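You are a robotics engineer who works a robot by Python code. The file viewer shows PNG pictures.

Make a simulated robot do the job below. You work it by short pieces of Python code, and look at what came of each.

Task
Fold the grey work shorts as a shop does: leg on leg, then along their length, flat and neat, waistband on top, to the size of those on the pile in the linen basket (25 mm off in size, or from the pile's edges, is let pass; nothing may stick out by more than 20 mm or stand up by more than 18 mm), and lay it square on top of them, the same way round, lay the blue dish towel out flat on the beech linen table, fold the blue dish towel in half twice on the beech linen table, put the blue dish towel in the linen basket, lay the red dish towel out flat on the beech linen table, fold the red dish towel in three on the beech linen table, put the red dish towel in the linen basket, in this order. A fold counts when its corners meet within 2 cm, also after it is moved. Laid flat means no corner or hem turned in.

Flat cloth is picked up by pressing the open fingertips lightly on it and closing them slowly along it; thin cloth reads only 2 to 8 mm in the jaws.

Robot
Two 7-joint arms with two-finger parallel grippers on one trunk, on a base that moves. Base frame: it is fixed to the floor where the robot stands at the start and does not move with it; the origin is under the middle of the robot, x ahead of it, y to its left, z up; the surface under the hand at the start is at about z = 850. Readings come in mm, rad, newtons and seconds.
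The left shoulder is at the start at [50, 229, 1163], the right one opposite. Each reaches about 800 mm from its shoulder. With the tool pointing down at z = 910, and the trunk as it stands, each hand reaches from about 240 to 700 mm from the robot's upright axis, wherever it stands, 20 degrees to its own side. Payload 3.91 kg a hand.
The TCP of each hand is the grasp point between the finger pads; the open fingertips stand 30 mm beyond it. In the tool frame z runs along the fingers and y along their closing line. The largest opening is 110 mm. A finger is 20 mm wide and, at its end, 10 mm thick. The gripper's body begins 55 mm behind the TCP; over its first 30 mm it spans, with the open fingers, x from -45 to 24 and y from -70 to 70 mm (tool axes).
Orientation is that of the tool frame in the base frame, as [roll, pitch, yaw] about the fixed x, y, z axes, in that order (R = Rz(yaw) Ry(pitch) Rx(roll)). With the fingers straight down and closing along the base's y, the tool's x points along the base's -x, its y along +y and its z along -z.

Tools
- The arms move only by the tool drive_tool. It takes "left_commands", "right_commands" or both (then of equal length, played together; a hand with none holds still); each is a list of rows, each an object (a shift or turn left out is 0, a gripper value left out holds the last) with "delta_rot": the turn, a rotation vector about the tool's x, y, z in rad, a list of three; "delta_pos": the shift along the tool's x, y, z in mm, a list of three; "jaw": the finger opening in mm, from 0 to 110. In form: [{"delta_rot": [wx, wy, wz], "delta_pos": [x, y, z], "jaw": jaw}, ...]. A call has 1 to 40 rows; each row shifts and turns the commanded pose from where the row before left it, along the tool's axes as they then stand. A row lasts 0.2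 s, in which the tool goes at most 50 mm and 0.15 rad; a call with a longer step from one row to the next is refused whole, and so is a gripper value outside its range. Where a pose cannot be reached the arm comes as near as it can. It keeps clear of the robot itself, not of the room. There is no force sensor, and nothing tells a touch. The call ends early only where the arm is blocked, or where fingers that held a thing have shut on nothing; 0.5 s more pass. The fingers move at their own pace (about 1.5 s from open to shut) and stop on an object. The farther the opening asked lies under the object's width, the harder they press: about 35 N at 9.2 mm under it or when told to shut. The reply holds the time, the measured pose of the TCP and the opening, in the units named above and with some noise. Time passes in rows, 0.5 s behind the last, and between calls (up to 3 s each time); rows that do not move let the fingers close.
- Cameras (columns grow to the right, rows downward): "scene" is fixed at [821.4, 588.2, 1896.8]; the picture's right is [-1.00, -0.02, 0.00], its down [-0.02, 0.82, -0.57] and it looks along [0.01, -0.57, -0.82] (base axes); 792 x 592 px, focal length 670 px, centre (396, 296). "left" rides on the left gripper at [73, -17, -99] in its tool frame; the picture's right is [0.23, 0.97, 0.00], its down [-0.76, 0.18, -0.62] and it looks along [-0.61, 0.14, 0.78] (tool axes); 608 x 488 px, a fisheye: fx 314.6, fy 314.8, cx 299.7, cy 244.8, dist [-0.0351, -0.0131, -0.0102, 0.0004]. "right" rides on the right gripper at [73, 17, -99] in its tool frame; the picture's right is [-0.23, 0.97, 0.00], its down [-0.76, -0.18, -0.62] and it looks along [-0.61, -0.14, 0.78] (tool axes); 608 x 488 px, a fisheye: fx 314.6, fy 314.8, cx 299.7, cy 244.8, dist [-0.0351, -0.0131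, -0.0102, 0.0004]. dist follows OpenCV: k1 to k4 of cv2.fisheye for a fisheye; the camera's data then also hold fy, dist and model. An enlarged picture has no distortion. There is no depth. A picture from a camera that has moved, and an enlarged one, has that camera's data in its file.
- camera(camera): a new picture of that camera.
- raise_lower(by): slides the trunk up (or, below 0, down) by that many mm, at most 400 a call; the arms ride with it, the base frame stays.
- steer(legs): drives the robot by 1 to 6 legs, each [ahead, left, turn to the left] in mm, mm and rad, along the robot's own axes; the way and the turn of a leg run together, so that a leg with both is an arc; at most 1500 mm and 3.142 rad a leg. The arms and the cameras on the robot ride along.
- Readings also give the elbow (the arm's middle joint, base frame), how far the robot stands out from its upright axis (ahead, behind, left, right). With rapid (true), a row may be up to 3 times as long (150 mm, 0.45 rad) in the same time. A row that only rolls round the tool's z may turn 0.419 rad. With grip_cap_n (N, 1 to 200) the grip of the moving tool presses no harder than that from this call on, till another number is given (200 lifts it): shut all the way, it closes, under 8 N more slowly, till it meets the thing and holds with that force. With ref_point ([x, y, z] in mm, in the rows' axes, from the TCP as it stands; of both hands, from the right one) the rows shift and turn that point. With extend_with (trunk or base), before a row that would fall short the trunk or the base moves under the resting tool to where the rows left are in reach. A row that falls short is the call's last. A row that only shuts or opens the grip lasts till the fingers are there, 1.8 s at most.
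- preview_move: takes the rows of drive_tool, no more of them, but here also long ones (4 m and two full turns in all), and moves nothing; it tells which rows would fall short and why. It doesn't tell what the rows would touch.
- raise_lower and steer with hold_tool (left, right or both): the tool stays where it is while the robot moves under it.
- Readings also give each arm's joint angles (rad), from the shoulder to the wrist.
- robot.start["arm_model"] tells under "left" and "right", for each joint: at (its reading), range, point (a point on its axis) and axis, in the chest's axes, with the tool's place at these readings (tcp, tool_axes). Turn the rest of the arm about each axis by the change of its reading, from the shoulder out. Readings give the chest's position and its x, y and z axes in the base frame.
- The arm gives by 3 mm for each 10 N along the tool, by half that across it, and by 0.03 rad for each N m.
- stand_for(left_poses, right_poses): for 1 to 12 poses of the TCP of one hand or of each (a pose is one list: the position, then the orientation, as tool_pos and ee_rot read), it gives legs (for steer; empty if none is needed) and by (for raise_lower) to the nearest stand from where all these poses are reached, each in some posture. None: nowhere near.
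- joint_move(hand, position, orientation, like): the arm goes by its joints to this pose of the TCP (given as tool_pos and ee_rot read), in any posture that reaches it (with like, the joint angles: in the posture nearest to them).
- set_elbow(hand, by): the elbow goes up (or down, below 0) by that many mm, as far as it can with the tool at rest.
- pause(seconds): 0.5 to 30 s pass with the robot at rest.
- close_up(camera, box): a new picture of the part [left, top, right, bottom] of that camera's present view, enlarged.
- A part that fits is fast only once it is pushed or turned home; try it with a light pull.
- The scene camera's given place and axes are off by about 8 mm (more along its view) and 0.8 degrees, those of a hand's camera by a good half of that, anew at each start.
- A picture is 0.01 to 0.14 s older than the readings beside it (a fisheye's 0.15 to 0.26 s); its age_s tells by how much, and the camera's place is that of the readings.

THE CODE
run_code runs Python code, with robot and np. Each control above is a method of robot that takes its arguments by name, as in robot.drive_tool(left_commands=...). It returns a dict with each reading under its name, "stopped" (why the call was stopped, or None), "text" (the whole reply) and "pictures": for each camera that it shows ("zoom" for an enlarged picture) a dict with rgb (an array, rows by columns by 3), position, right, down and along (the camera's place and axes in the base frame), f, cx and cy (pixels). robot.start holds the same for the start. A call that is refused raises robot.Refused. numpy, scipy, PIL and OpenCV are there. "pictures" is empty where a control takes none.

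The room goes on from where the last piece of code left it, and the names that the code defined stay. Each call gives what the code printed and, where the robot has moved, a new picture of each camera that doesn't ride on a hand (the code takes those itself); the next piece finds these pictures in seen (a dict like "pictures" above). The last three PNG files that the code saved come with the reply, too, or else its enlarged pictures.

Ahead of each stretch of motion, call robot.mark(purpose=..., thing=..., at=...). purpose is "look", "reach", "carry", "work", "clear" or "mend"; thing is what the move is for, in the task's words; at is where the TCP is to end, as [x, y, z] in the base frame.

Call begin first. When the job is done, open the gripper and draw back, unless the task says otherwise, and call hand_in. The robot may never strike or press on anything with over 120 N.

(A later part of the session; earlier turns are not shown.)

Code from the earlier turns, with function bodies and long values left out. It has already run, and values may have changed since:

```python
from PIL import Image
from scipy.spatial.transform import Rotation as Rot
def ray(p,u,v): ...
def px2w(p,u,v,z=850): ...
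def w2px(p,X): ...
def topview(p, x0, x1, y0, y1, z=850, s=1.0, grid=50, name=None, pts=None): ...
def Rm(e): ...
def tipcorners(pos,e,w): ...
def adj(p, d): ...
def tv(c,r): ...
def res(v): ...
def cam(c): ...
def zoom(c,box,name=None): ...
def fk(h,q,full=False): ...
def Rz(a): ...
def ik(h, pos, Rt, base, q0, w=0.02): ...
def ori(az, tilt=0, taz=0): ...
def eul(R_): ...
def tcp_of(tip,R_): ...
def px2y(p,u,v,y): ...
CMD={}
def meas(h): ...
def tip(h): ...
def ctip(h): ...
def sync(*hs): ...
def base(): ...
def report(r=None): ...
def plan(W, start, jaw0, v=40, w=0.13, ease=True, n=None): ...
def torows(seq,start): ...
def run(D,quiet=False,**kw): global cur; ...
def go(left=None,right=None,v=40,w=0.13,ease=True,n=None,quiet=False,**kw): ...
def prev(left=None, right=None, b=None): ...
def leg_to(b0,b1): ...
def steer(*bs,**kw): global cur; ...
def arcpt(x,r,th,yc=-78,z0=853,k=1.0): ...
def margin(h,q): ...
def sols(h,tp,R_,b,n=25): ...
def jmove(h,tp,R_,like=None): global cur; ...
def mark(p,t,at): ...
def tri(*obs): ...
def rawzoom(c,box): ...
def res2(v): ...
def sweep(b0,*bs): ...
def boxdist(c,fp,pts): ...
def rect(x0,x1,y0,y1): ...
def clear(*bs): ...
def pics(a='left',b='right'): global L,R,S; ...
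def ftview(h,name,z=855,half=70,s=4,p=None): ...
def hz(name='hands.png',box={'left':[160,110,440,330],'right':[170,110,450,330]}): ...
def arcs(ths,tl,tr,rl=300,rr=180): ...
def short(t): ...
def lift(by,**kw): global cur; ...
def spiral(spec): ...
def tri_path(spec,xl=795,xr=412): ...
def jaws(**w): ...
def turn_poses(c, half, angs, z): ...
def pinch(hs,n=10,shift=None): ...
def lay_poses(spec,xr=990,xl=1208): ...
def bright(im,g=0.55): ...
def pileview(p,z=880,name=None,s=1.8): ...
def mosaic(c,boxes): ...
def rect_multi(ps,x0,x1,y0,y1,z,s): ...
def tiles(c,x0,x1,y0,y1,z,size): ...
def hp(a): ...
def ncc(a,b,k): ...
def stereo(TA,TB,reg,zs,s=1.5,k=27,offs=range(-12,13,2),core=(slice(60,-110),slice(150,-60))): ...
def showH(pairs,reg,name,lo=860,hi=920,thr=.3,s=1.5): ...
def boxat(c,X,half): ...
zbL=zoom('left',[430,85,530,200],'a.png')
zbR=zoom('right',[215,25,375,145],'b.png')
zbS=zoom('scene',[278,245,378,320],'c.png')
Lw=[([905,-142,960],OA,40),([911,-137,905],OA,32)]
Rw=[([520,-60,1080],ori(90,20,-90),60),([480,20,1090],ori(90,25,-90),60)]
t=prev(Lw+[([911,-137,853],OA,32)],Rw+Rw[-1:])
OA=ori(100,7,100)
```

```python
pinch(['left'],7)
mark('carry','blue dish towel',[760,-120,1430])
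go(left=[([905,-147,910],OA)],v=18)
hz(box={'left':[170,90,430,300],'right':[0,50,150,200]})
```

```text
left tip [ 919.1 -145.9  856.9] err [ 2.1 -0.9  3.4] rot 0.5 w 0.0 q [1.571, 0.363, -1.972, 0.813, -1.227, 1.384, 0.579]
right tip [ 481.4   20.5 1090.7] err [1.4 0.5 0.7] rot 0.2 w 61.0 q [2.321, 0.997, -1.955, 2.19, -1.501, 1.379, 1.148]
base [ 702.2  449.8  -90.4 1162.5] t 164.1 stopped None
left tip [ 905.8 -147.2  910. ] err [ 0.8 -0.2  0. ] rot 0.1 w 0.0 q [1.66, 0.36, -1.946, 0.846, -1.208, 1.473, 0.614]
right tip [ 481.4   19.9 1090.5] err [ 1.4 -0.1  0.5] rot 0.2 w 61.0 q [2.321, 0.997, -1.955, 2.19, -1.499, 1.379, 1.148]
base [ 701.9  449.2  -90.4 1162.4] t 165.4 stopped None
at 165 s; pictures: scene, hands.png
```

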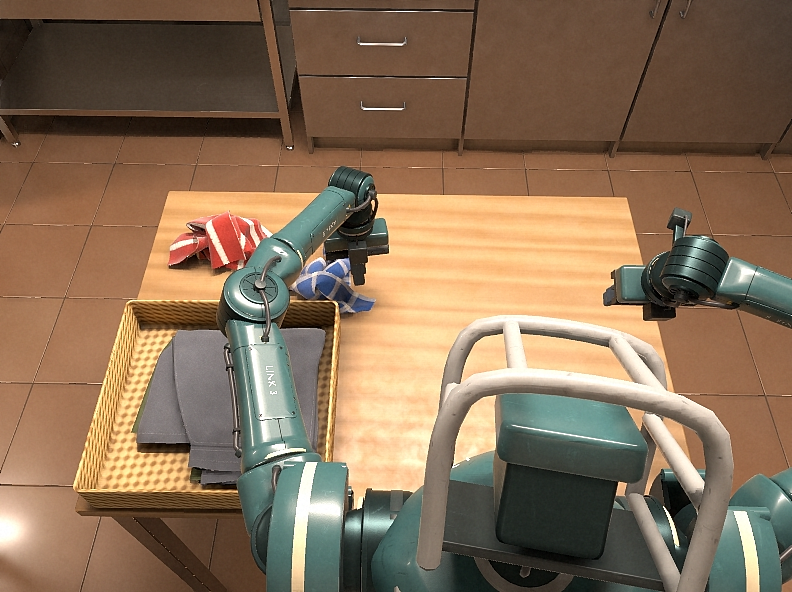

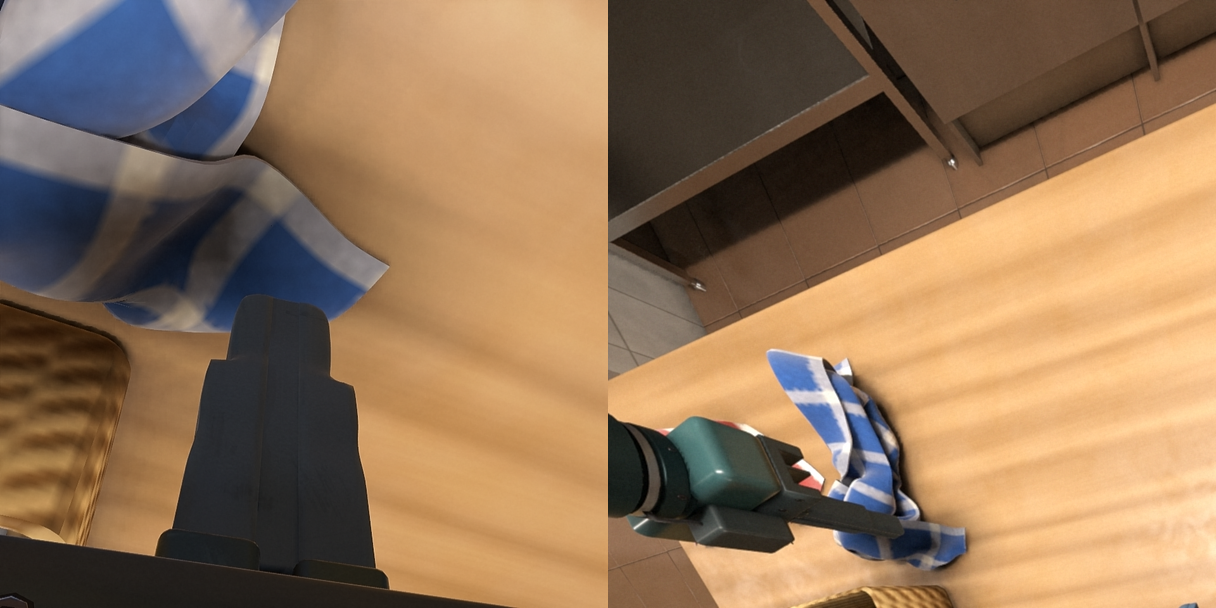

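```python
zL=zoom('left',[150,70,400,260]); topview(zL,840,980,-200,-80,z=856,s=5,grid=20,name='a.png')
zS=zoom('scene',[300,260,400,335]); topview(zS,840,980,-200,-80,z=856,s=5,grid=20,name='b.png');
```

```text
at 165 s; pictures: a.png, b.png
```

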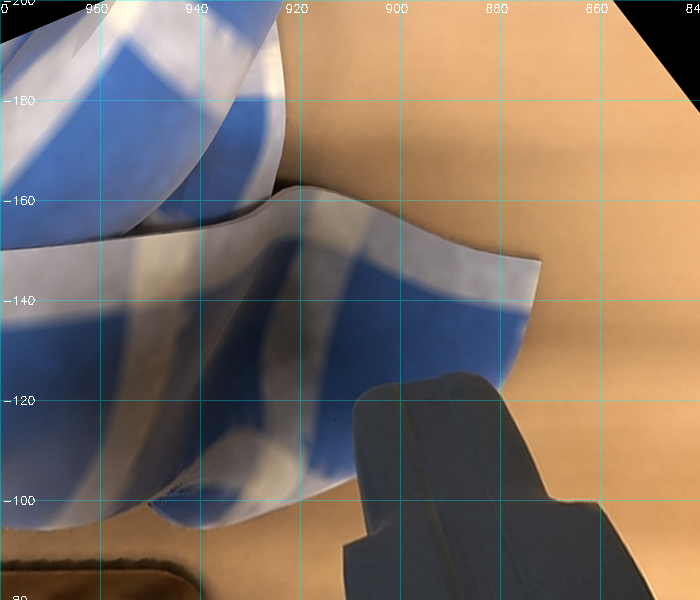

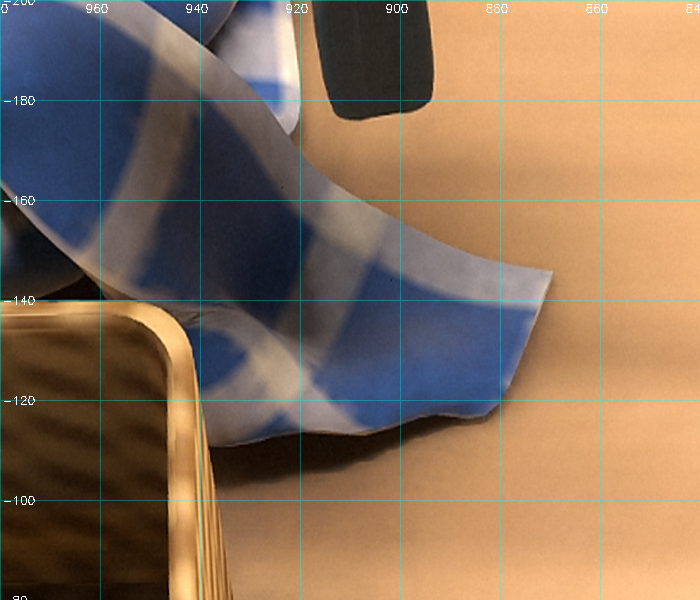

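```python
def lean(R_,deg,taz):
    ax=np.array([np.sin(np.radians(taz)),-np.cos(np.radians(taz)),0]); return Rot.from_rotvec(ax*np.radians(deg)).as_matrix()@R_
OA=lean(ori(88,4,88),3,-2)
mark('mend','blue dish towel',[900,-143,886])
go(left=[([899,-143,885],OA,34),([899,-143,854],OA,34)],v=9)
hz('a.png',box={'left':[170,90,430,300],'right':[0,50,150,200]})
pinch(['left'],8,{'left':[13,0,0]})
hz(box={'left':[170,90,430,300],'right':[0,50,150,200]})
```

```text
left tip [ 900.4 -143.   856.7] err [ 1.4 -0.   2.7] rot 0.3 w 33.6 q [1.595, 0.342, -2.005, 0.909, -1.288, 1.339, 0.492]
right tip [ 481.4   20.4 1090.8] err [1.4 0.4 0.8] rot 0.2 w 61.0 q [2.318, 0.998, -1.958, 2.194, -1.506, 1.375, 1.152]
base [ 702.1  449.6  -90.4 1165.1] t 167.3 stopped None
left tip [ 911.1 -143.   856.2] err [-0.9  0.   2.2] rot 0.3 w 1.2 q [1.599, 0.368, -2.009, 0.929, -1.297, 1.332, 0.483]
right tip [ 481.3   20.2 1090.5] err [1.3 0.2 0.5] rot 0.2 w 61.0 q [2.318, 0.997, -1.958, 2.194, -1.506, 1.375, 1.152]
base [ 702.   449.3  -90.4 1164.9] t 169.3 stopped None
at 169 s; pictures: scene, a.png, hands.png
```

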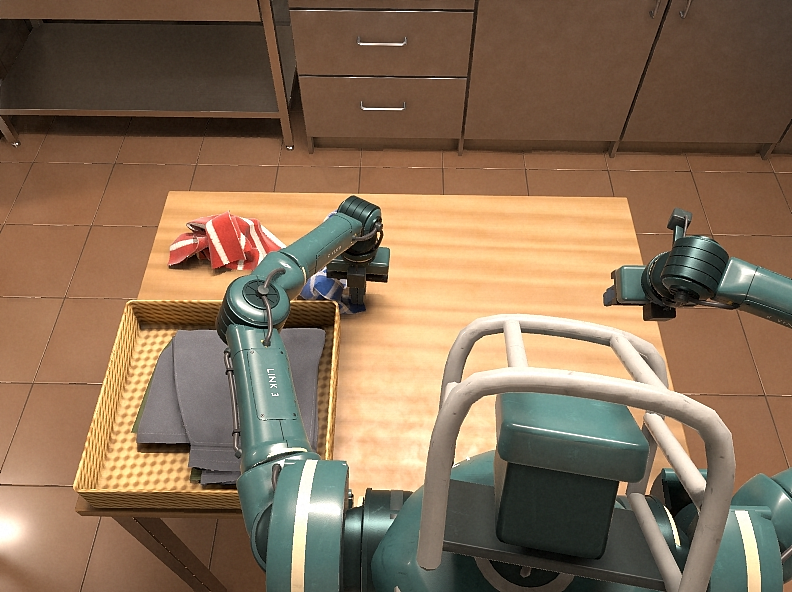

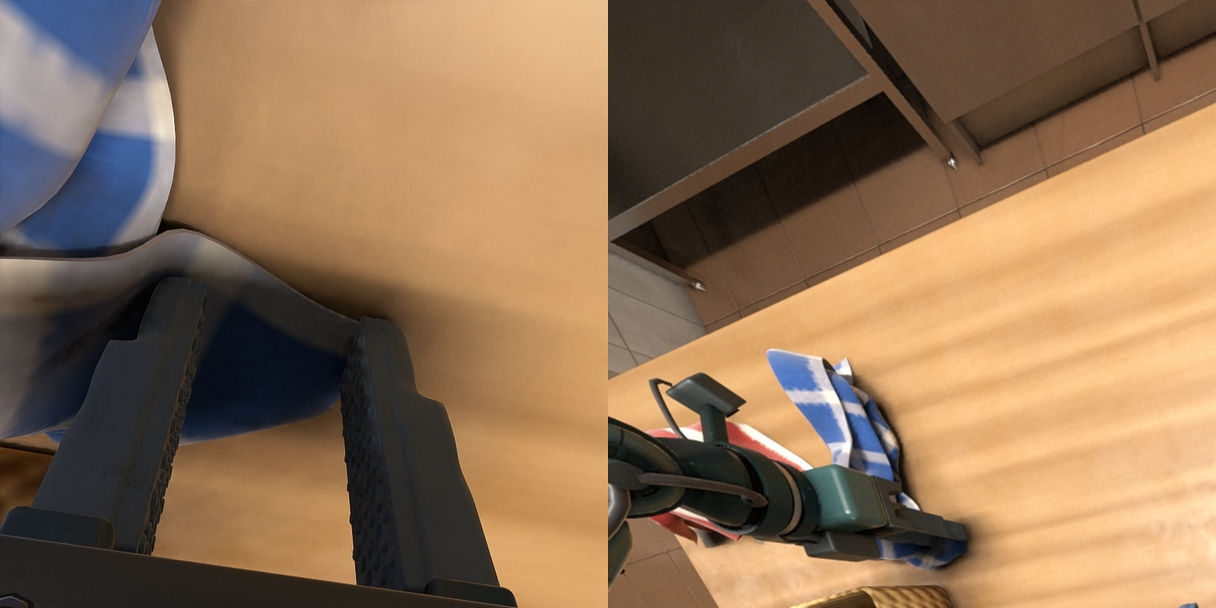

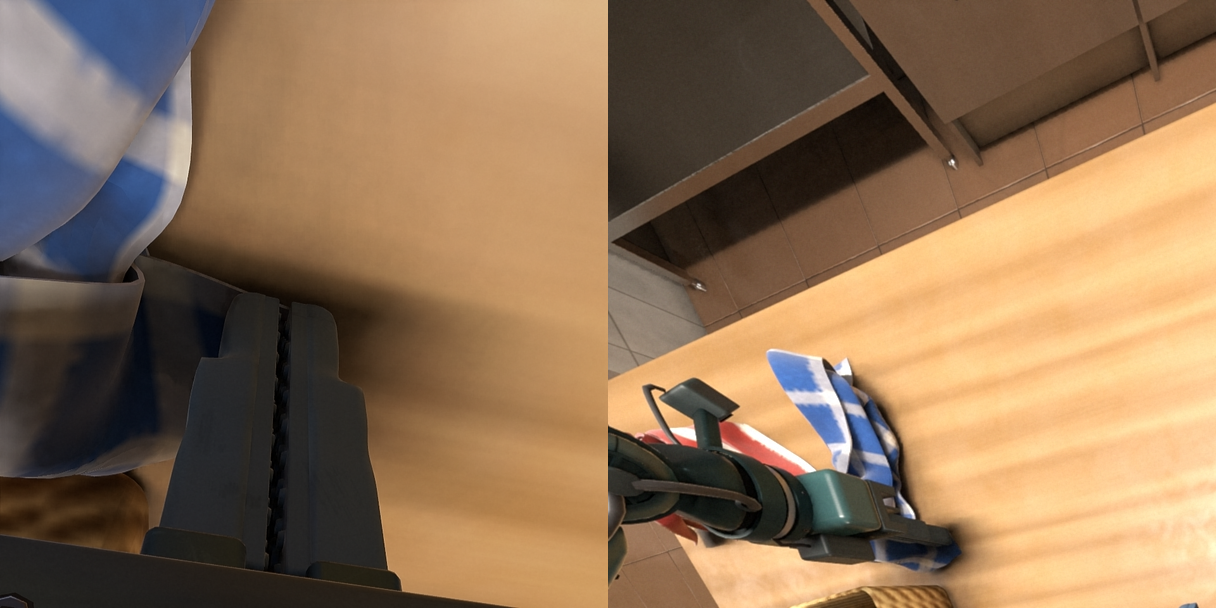

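```python
go(left=[([895,-145,905],OA)],v=15)
hz(box={'left':[170,90,430,300],'right':[0,100,110,210]}); zoom('scene',[300,250,400,325],'a.png');
```

```text
left tip [ 895.8 -144.3  905. ] err [0.8 0.7 0. ] rot 0.2 w 0.0 q [1.681, 0.354, -1.983, 0.955, -1.276, 1.419, 0.515]
right tip [ 481.5   19.8 1090.5] err [ 1.5 -0.2  0.5] rot 0.2 w 61.0 q [2.318, 0.997, -1.958, 2.194, -1.506, 1.375, 1.152]
base [ 702.2  448.9  -90.4 1164.8] t 170.9 stopped None
at 171 s; pictures: scene, hands.png, a.png
```

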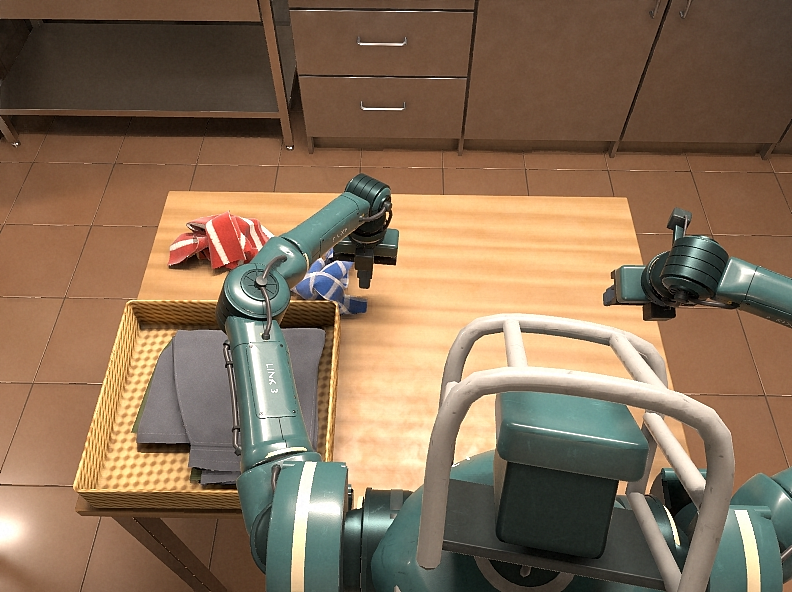

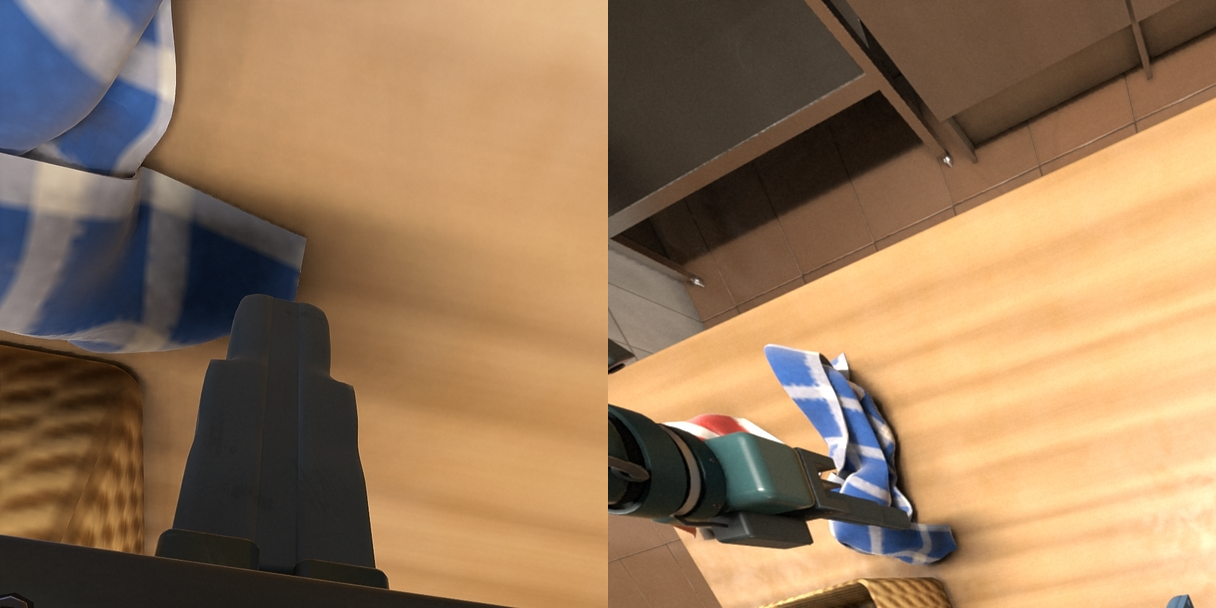

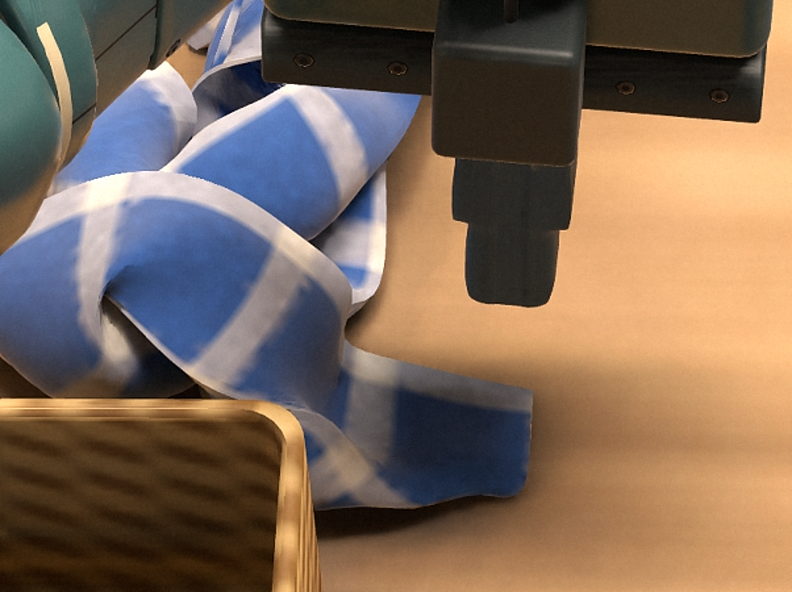

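```python
zL=zoom('left',[150,70,400,260]); a=topview(zL,840,980,-200,-80,z=856,s=5,grid=20)
zS=zoom('scene',[300,260,400,335]); b=topview(zS,840,980,-200,-80,z=856,s=5,grid=20); Image.fromarray(np.hstack([a,b])).save('a.png')
```

```text
at 171 s; pictures: a.png
```

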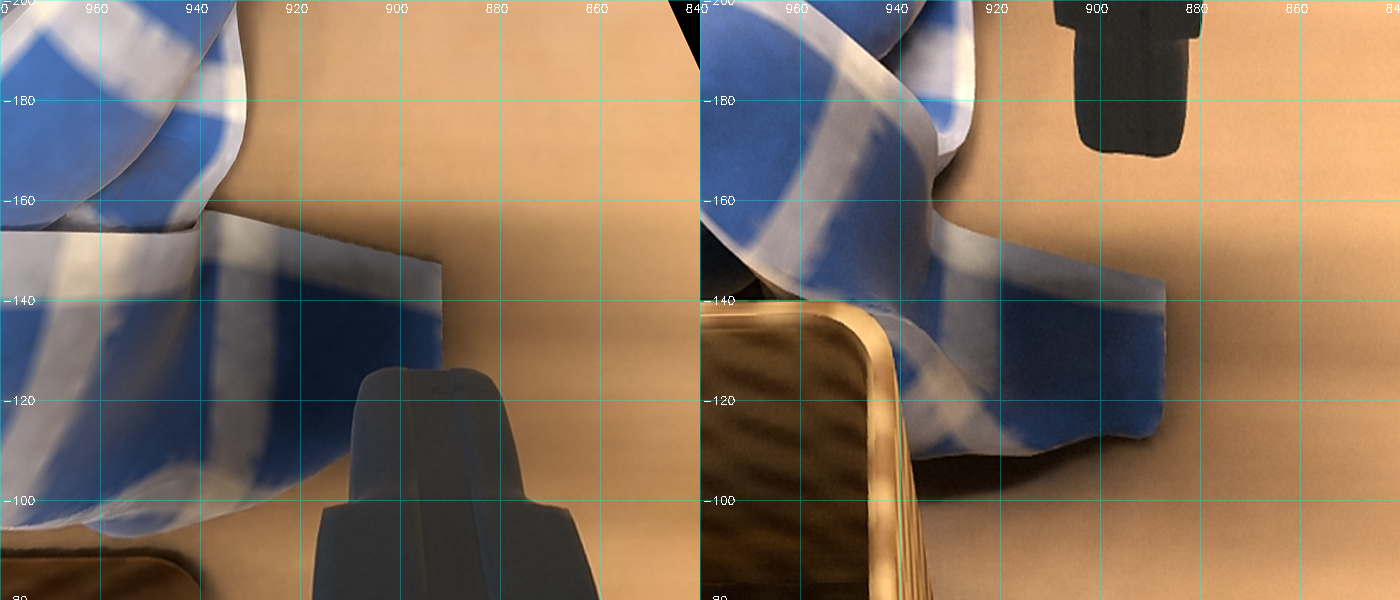

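```python
OA=lean(ori(0,8,0),1,90)
Lw=[([895,-125,910],ori(10,8,0),42),([902,-119,885],OA,42),([902,-119,853.5],OA,42)]
t=prev(Lw);print(t)
if 'every row' in t:
    mark('mend','blue dish towel',[898,-119,886])
    go(left=Lw,v=12,w=0.14)
    hz('a.png',box={'left':[170,90,430,300],'right':[0,100,110,210]})
```

```text
every row is in reach
left tip [ 903.1 -118.8  857. ] err [1.1 0.2 3.5] rot 0.2 w 42.1 q [1.632, 0.426, -1.998, 1.169, -1.452, 1.326, -0.841]
right tip [ 481.5   20.4 1090.7] err [1.5 0.4 0.7] rot 0.2 w 61.0 q [2.321, 0.997, -1.955, 2.19, -1.501, 1.379, 1.15]
base [ 702.   449.8  -90.3 1162.7] t 174.6 stopped None
at 175 s; pictures: scene, a.png
```

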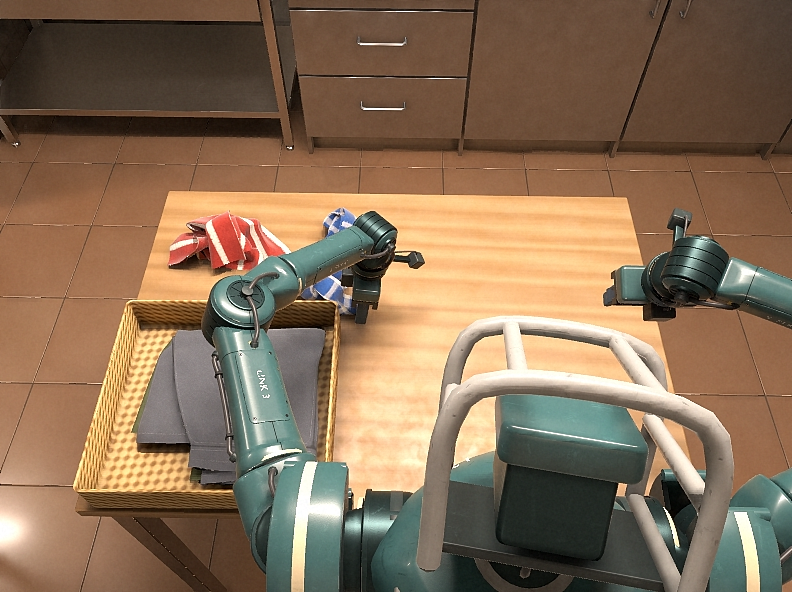

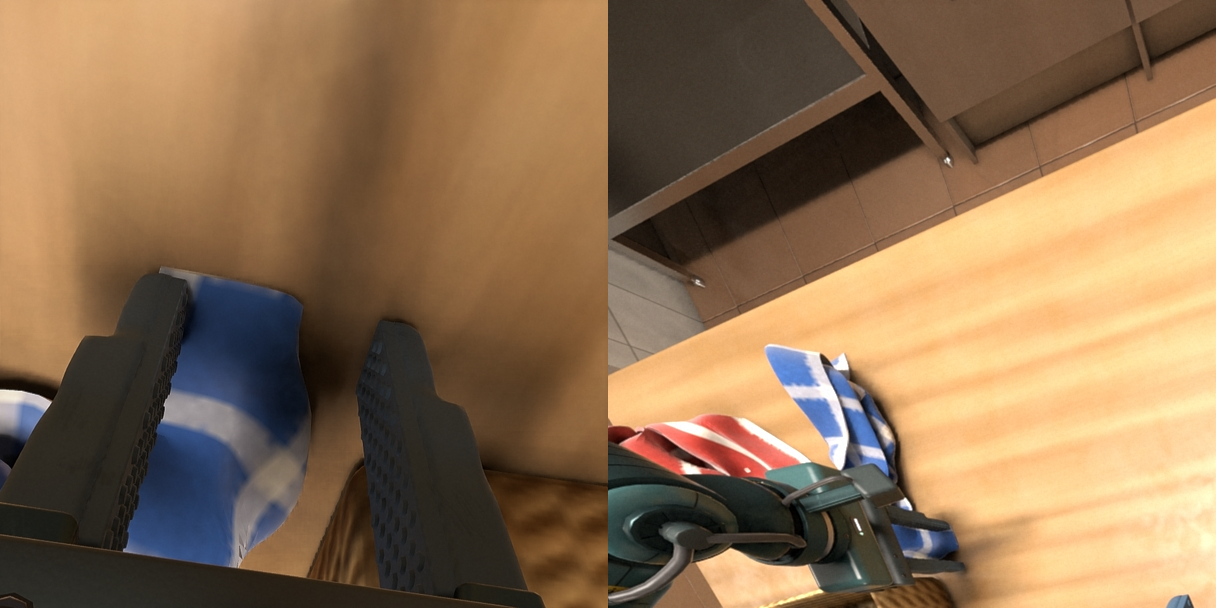

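```python
pinch(['left'],9)
hz('a.png',box={'left':[170,90,430,300],'right':[0,100,110,210]})
```

```text
left tip [ 902.3 -119.   856.6] err [ 0.3 -0.   3.1] rot 0.2 w 2.3 q [1.63, 0.422, -1.997, 1.166, -1.452, 1.33, -0.841]
right tip [ 481.2   20.6 1090.4] err [1.2 0.6 0.4] rot 0.2 w 61.0 q [2.321, 0.997, -1.955, 2.192, -1.501, 1.379, 1.15]
base [ 701.9  449.6  -90.4 1162.6] t 178.3 stopped None
at 178 s; pictures: scene, a.png
```

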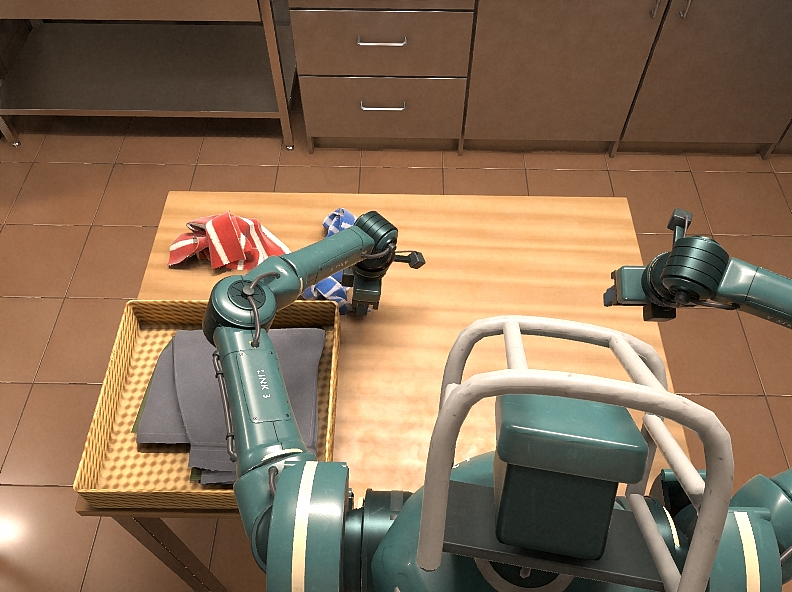

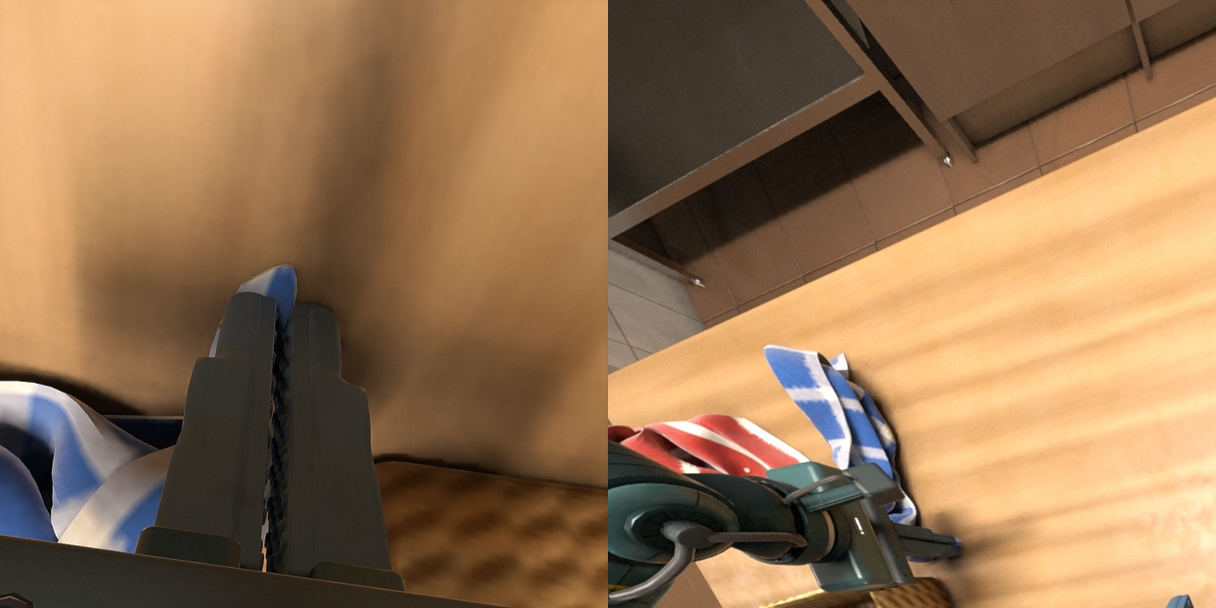

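```python
OH=ori(0,45,-100)
Lw=[([885,-125,920],OA),([850,-120,1080],ori(0,15,-90)),([800,-100,1260],ori(0,35,-95)),([760,-70,1410],OH)]
t=prev(Lw);print(t)
if 'every row' in t:
    mark('carry','blue dish towel',tcp_of(*Lw[-1]))
    go(left=Lw,right=[([485,10,1090],None),([500,0,1100],None),([500,0,1100],None),([500,0,1100],None)],v=34)
    pics()
```

```text
every row is in reach
left tip [ 761.1  -70.3 1410.3] err [ 1.1 -0.3  0.3] rot 0.2 w 2.3 q [2.477, 0.307, -1.571, 1.175, -1.401, 1.562, -0.637]
right tip [ 501.4    0.  1100.3] err [1.4 0.  0.3] rot 0.3 w 61.0 q [2.295, 0.897, -1.93, 2.103, -1.484, 1.368, 1.159]
base [ 702.   449.3  -90.4 1163.7] t 182.5 stopped None
at 183 s; pictures: scene, hands.png
```

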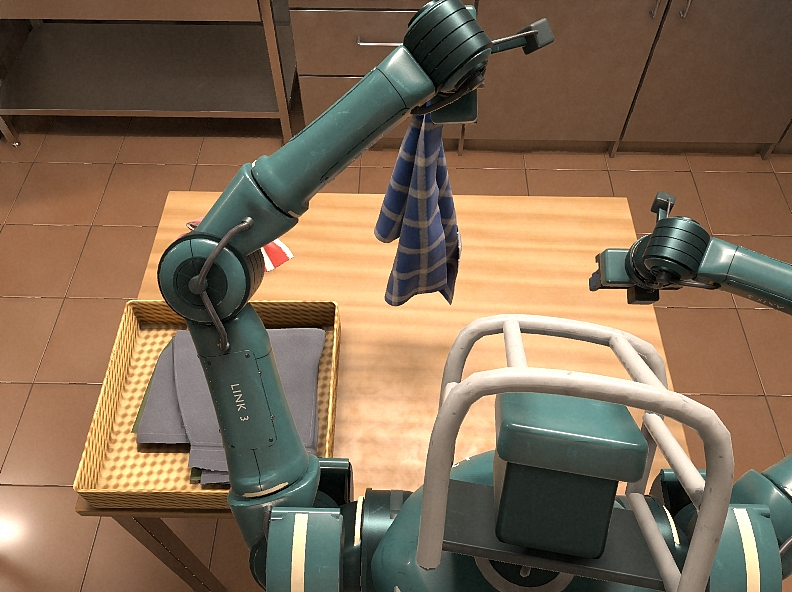

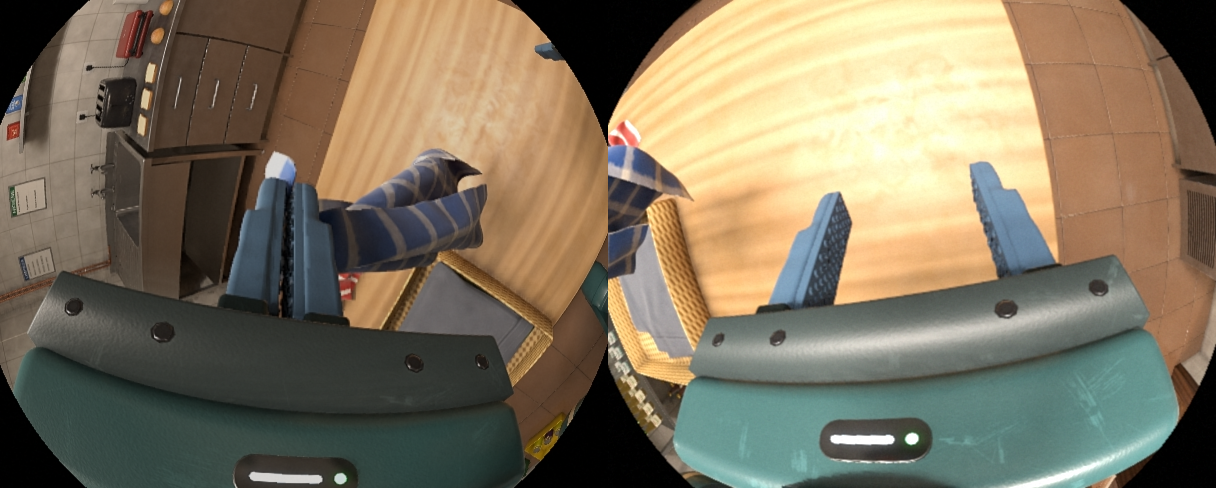

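```python
zS=zoom('scene',[300,105,560,315]); Image.fromarray(bright(zS['rgb'],.65)).save('a.png')
zL=zoom('left',[320,130,500,290]); Image.fromarray(bright(zL['rgb'],.65)).save('b.png')
zR=zoom('right',[0,130,110,290]); Image.fromarray(bright(zR['rgb'],.8)).save('c.png')
```

```text
at 187 s; pictures: a.png, b.png, c.png
```

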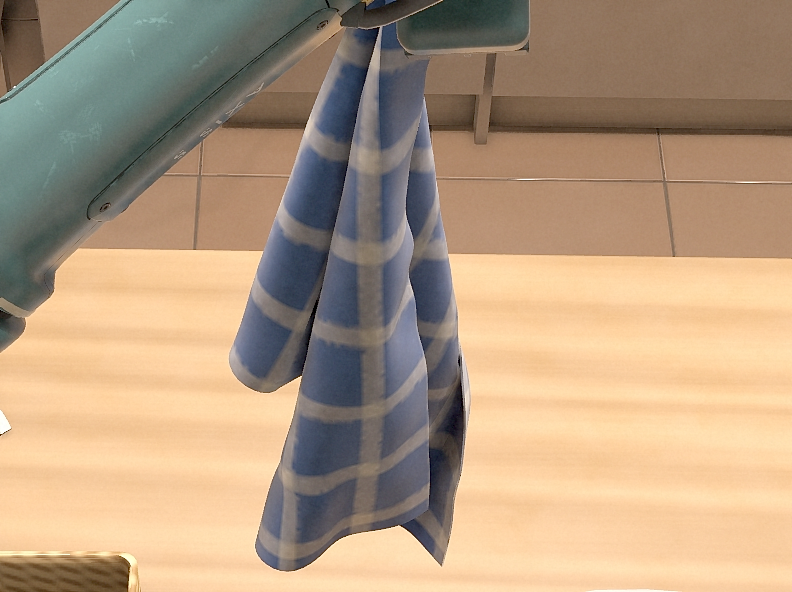

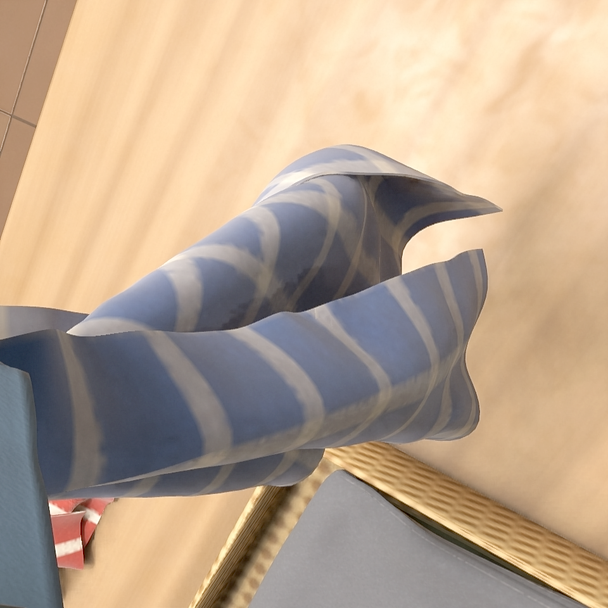

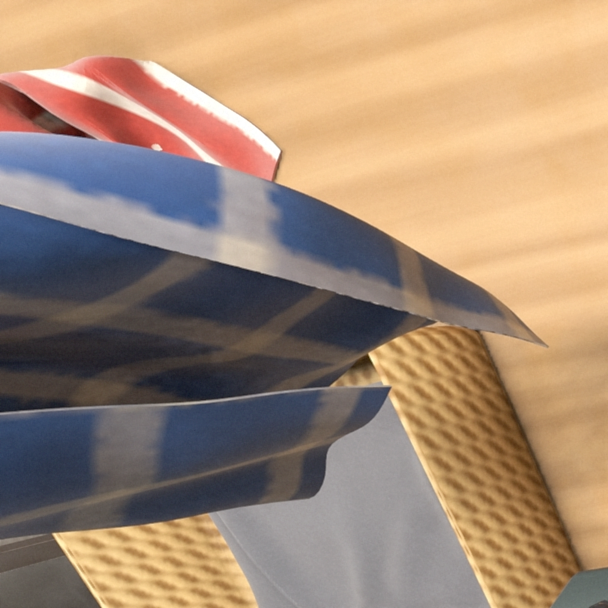

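```python
C_,e=tri((zS,429,511),(zL,482,248),(zR,390,387)); print('C',C_,e, np.linalg.norm(C_-tip('left')))
D_,e=tri((zS,443,566),(zL,503,210),(zR,549,346)); print('D',D_,e, np.linalg.norm(D_-tip('left')))
print('e1',tri((zS,429,487),(zL,470,251),(zR,345,391)),'e2',tri((zS,429,428),(zL,440,263),(zR,130,407)),'e3',tri((zS,428,366),(zL,390,281)),'e4',tri((zS,417,300),(zL,320,307)))
print('bottom',tri((zS,360,527),(zL,470,330)),tri((zS,360,527),(zR,327,447)),tri((zS,285,570),(zR,318,495)))
```

```text
C [ 759.1  -31.2 1053.3] [1.3 3.5 4.2] 359.17220266359857
D [746.4 -39.9 985.3] [1.9 3.  4.6] 426.3686171883689
e1 (array([ 759.8,  -33.5, 1069.4]), array([3. , 3.5, 5.9])) e2 (array([ 762.6,  -36.7, 1118. ]), array([2.7, 2.4, 4.4])) e3 (array([ 767.2,  -43.3, 1166.4]), array([2.6, 2.6])) e4 (array([ 775.8,  -51.6, 1208.1]), array([4., 4.]))
bottom (array([ 796.5,  -19.3, 1055.2]), array([0.5, 0.5])) (array([ 795.7,  -11.2, 1060.2]), array([4.1, 4.1])) (array([ 836.3,    9.7, 1046.9]), array([4.9, 4.9]))
at 187 s; pictures: none, as the robot has not moved
```

```python
def horiz(az,pitch=0):
    # fingers point to azimuth az, pitch down by 'pitch'; camera on top
    return ori(az+180,90-pitch,az)
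OC=horiz(23,10); u=OC[:,2]; print(OC.round(2))
G=C_+22*np.array([np.cos(np.radians(23)),np.sin(np.radians(23)),0])+[0,0,14]
Rw=[([590,-70,1095],ori(170,45,10),44),(G-65*u,OC,44)]
t=prev(right=Rw+[(G,OC,44)]);print(t)
if 'every row' in t:
    mark('reach','blue dish towel',tcp_of(G,OC))
    go(right=Rw,v=34,w=0.14)
    pics(); zS=zoom('scene',[350,170,560,330]); Image.fromarray(bright(zS['rgb'],.65)).save('a.png'); zL=zoom('left',[380,100,540,260]); Image.fromarray(bright(zL['rgb'],.65)).save('b.png')
```

```text
[[ 0.16  0.39  0.91]
 [ 0.07 -0.92  0.38]
 [ 0.98 -0.   -0.17]]
every row is in reach
left tip [ 761.3  -70.6 1409.8] err [ 1.3 -0.6 -0.2] rot 0.3 w 2.3 q [2.477, 0.307, -1.571, 1.173, -1.401, 1.562, -0.639]
right tip [ 721.9  -47.2 1078.4] err [ 1.5  0.4 -0.1] rot 0.2 w 43.0 q [1.36, 0.443, -1.333, 1.131, -0.426, 1.332, -1.478]
base [ 701.9  449.4  -90.4 1163.1] t 190.8 stopped None
at 191 s; pictures: scene, hands.png, a.png, b.png
```

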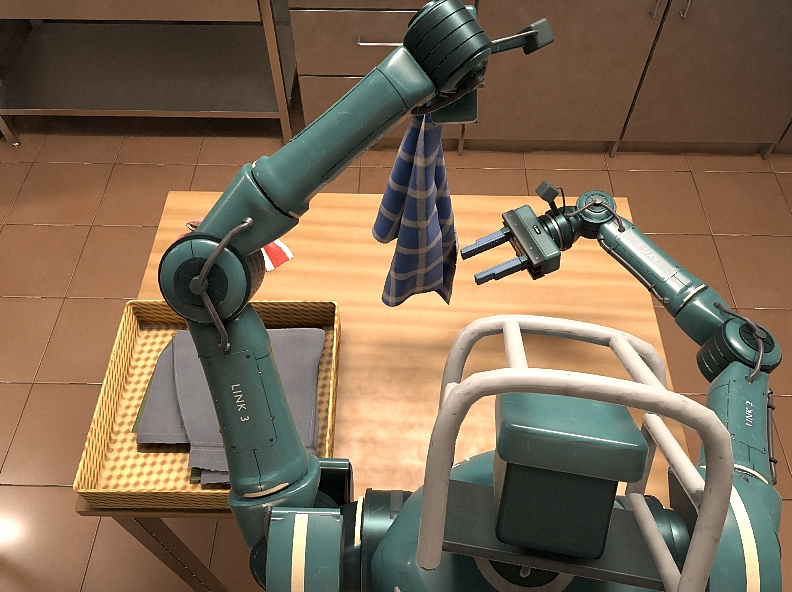

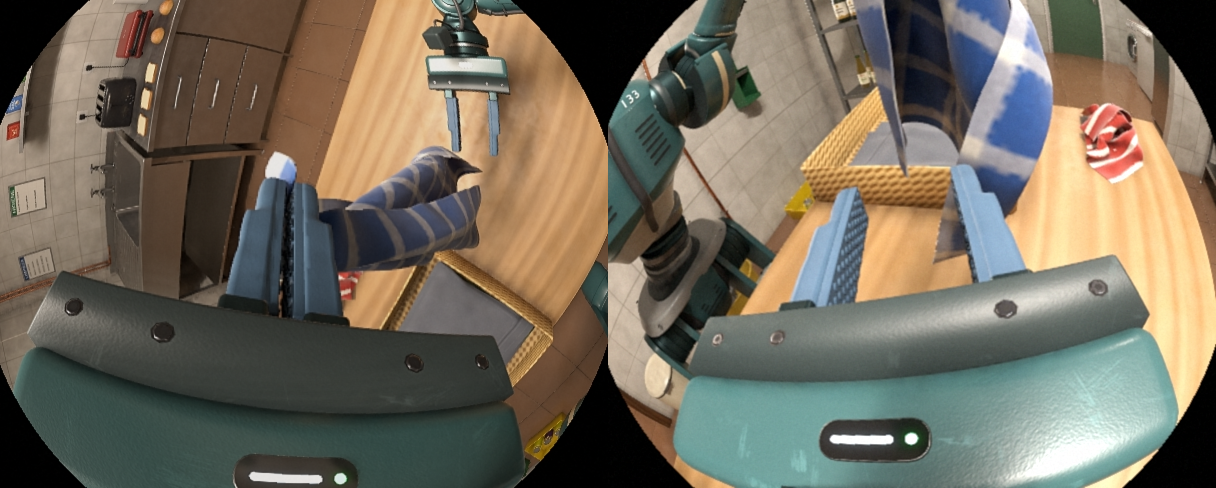

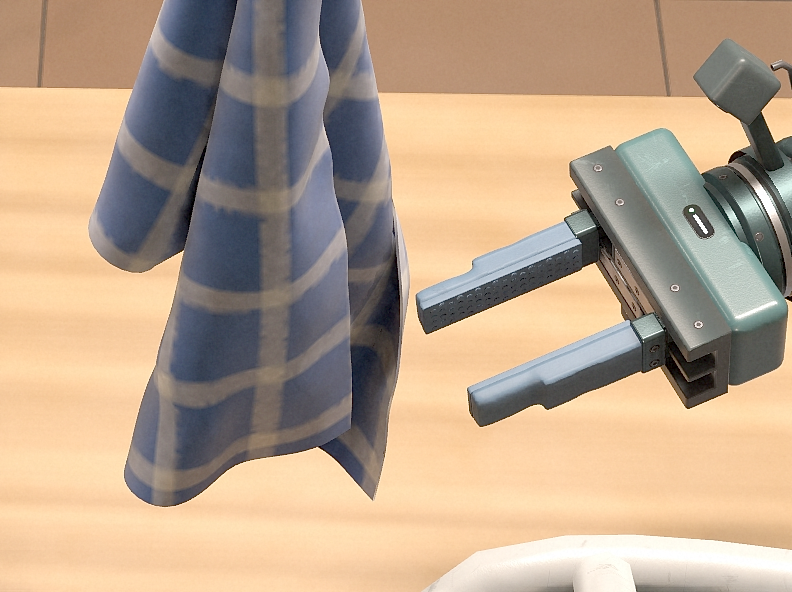

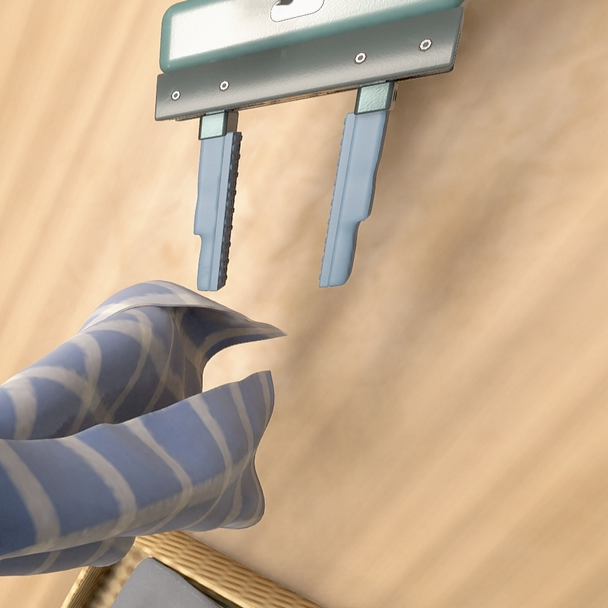

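```python
zR=zoom('right',[220,40,460,280],'a.png'); zL=zoom('left',[410,130,510,230]); Image.fromarray(bright(zL['rgb'],.65)).save('b.png'); zS=zoom('scene',[410,230,490,310]); Image.fromarray(bright(zS['rgb'],.65)).save('c.png')
```

```text
at 191 s; pictures: a.png, b.png, c.png
```

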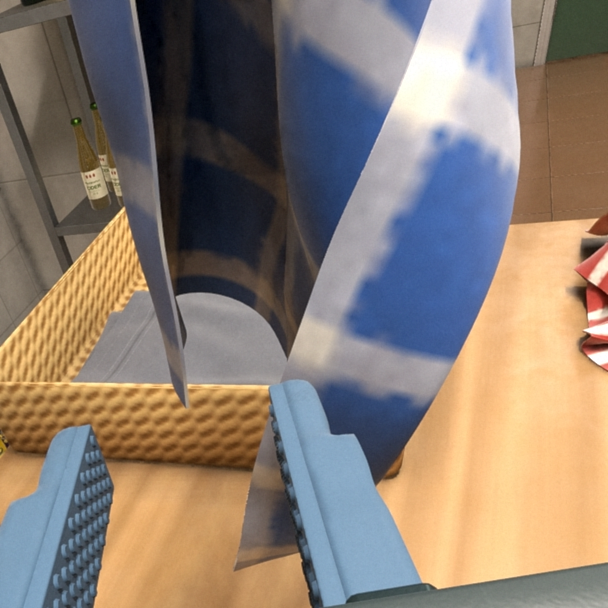

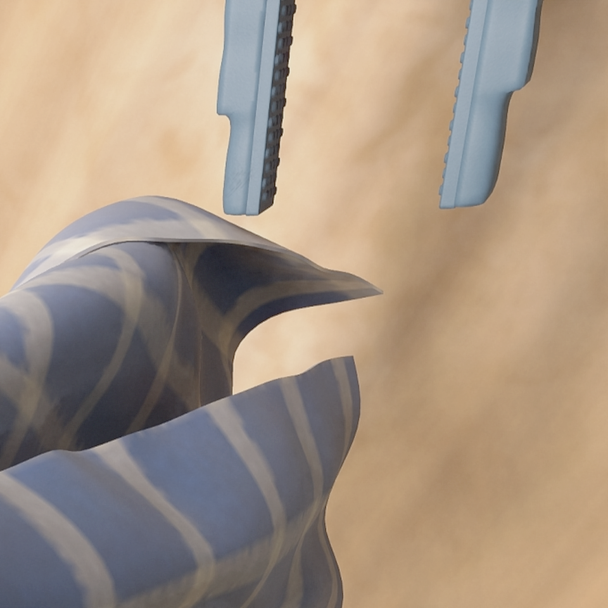

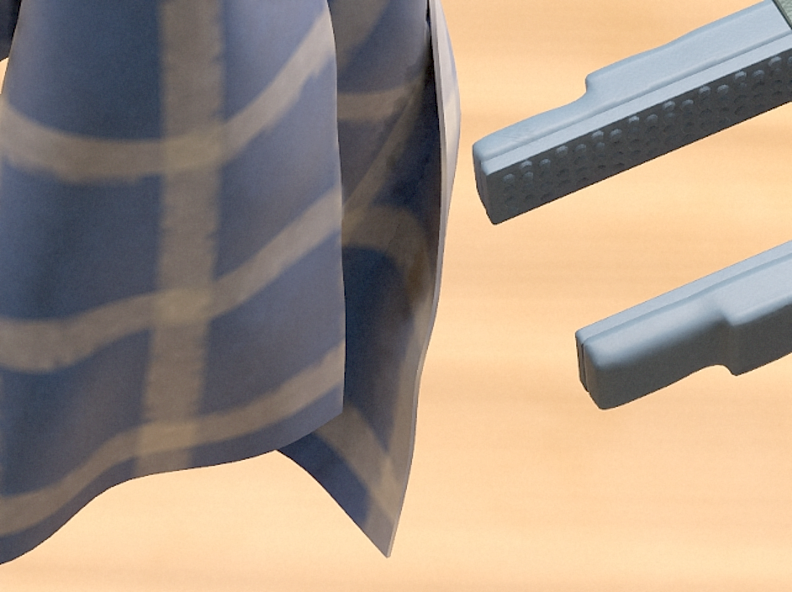

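```python
def intool(h,X): return (meas(h)[1].T@(np.array(X)-tip(h))).round(1)
C_,e=tri((zR,187,407),(zL,353,356),(zS,341,413)); print('C',C_,e,intool('right',C_))
print(intool('right',tri((zR,187,407),(zS,341,413))[0]),intool('right',tri((zR,187,407),(zL,353,356))[0]))
D_,e=tri((zR,234,571),(zL,383,293),(zS,390,557)); print('D',D_,e,intool('right',D_))
def match_curve(pa,ptsa,pb,ptsb):
    ptsb=np.array(ptsb,float); s=np.linspace(0,len(ptsb)-1,300); cb=np.c_[np.interp(s,range(len(ptsb)),ptsb[:,0]),np.interp(s,range(len(ptsb)),ptsb[:,1])]
    return [min((tri((pa,*a),(pb,*b)) for b in cb),key=lambda r:r[1].sum()) for a in ptsa]
for X,e in match_curve(zR,[(283,380),(310,290),(345,210),(390,110)],zS,[(390,557),(412,460),(420,370),(437,280),(441,180),(436,90),(428,0)]): print(X,e,intool('right',X))
```

```text
C [ 757.3  -30.9 1058.9] [1.8 2.6 1.2] [-12.6  -1.3  41.7]
[-12.4  -3.   42.3] [-11.1  -0.9  40.4]
D [742.6 -40.1 992.3] [1.7 2.8 1.3] [-81.1   1.5  36.3]
[ 736.8  -68.5 1085.6] [0. 0.] [ 8.  25.4  4.1]
[ 739.   -76.  1107.2] [0. 0.] [29.1 33.2 -0.5]
[ 741.   -83.1 1121.9] [0. 0.] [43.4 40.5 -3.9]
[ 743.5  -86.6 1133.1] [4.9 4.9] [54.6 44.7 -4.9]
at 191 s; pictures: none, as the robot has not moved
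```

```python
t0=ctip('right'); R0_=CMD['right'][1]
mark('reach','blue dish towel',tcp_of(t0+R0_@np.array([0,-5,65]),R0_))
jaws(right=25)
go(right=[(t0+R0_@np.array([0,-6,12]),R0_,25),(t0+R0_@np.array([0,-5,65]),R0_,25)],v=12)
zR=zoom('right',[200,60,420,280],'a.png'); zL=zoom('left',[410,130,510,230]); Image.fromarray(bright(zL['rgb'],.65)).save('b.png'); zS=zoom('scene',[400,230,490,310]); Image.fromarray(bright(zS['rgb'],.65)).save('c.png')
```

```text
left tip [ 761.3  -70.7 1409.9] err [ 1.3 -0.7 -0.1] rot 0.3 w 2.3 q [2.477, 0.307, -1.571, 1.173, -1.401, 1.562, -0.639]
right tip [ 779.1  -18.  1066.9] err [ 1.7 -0.  -0.4] rot 0.1 w 25.1 q [1.323, 0.387, -1.346, 1.253, -0.469, 1.161, -1.44]
base [ 702.   449.3  -90.4 1163.1] t 193.4 stopped None
at 194 s; pictures: scene, a.png, b.png, c.png
```

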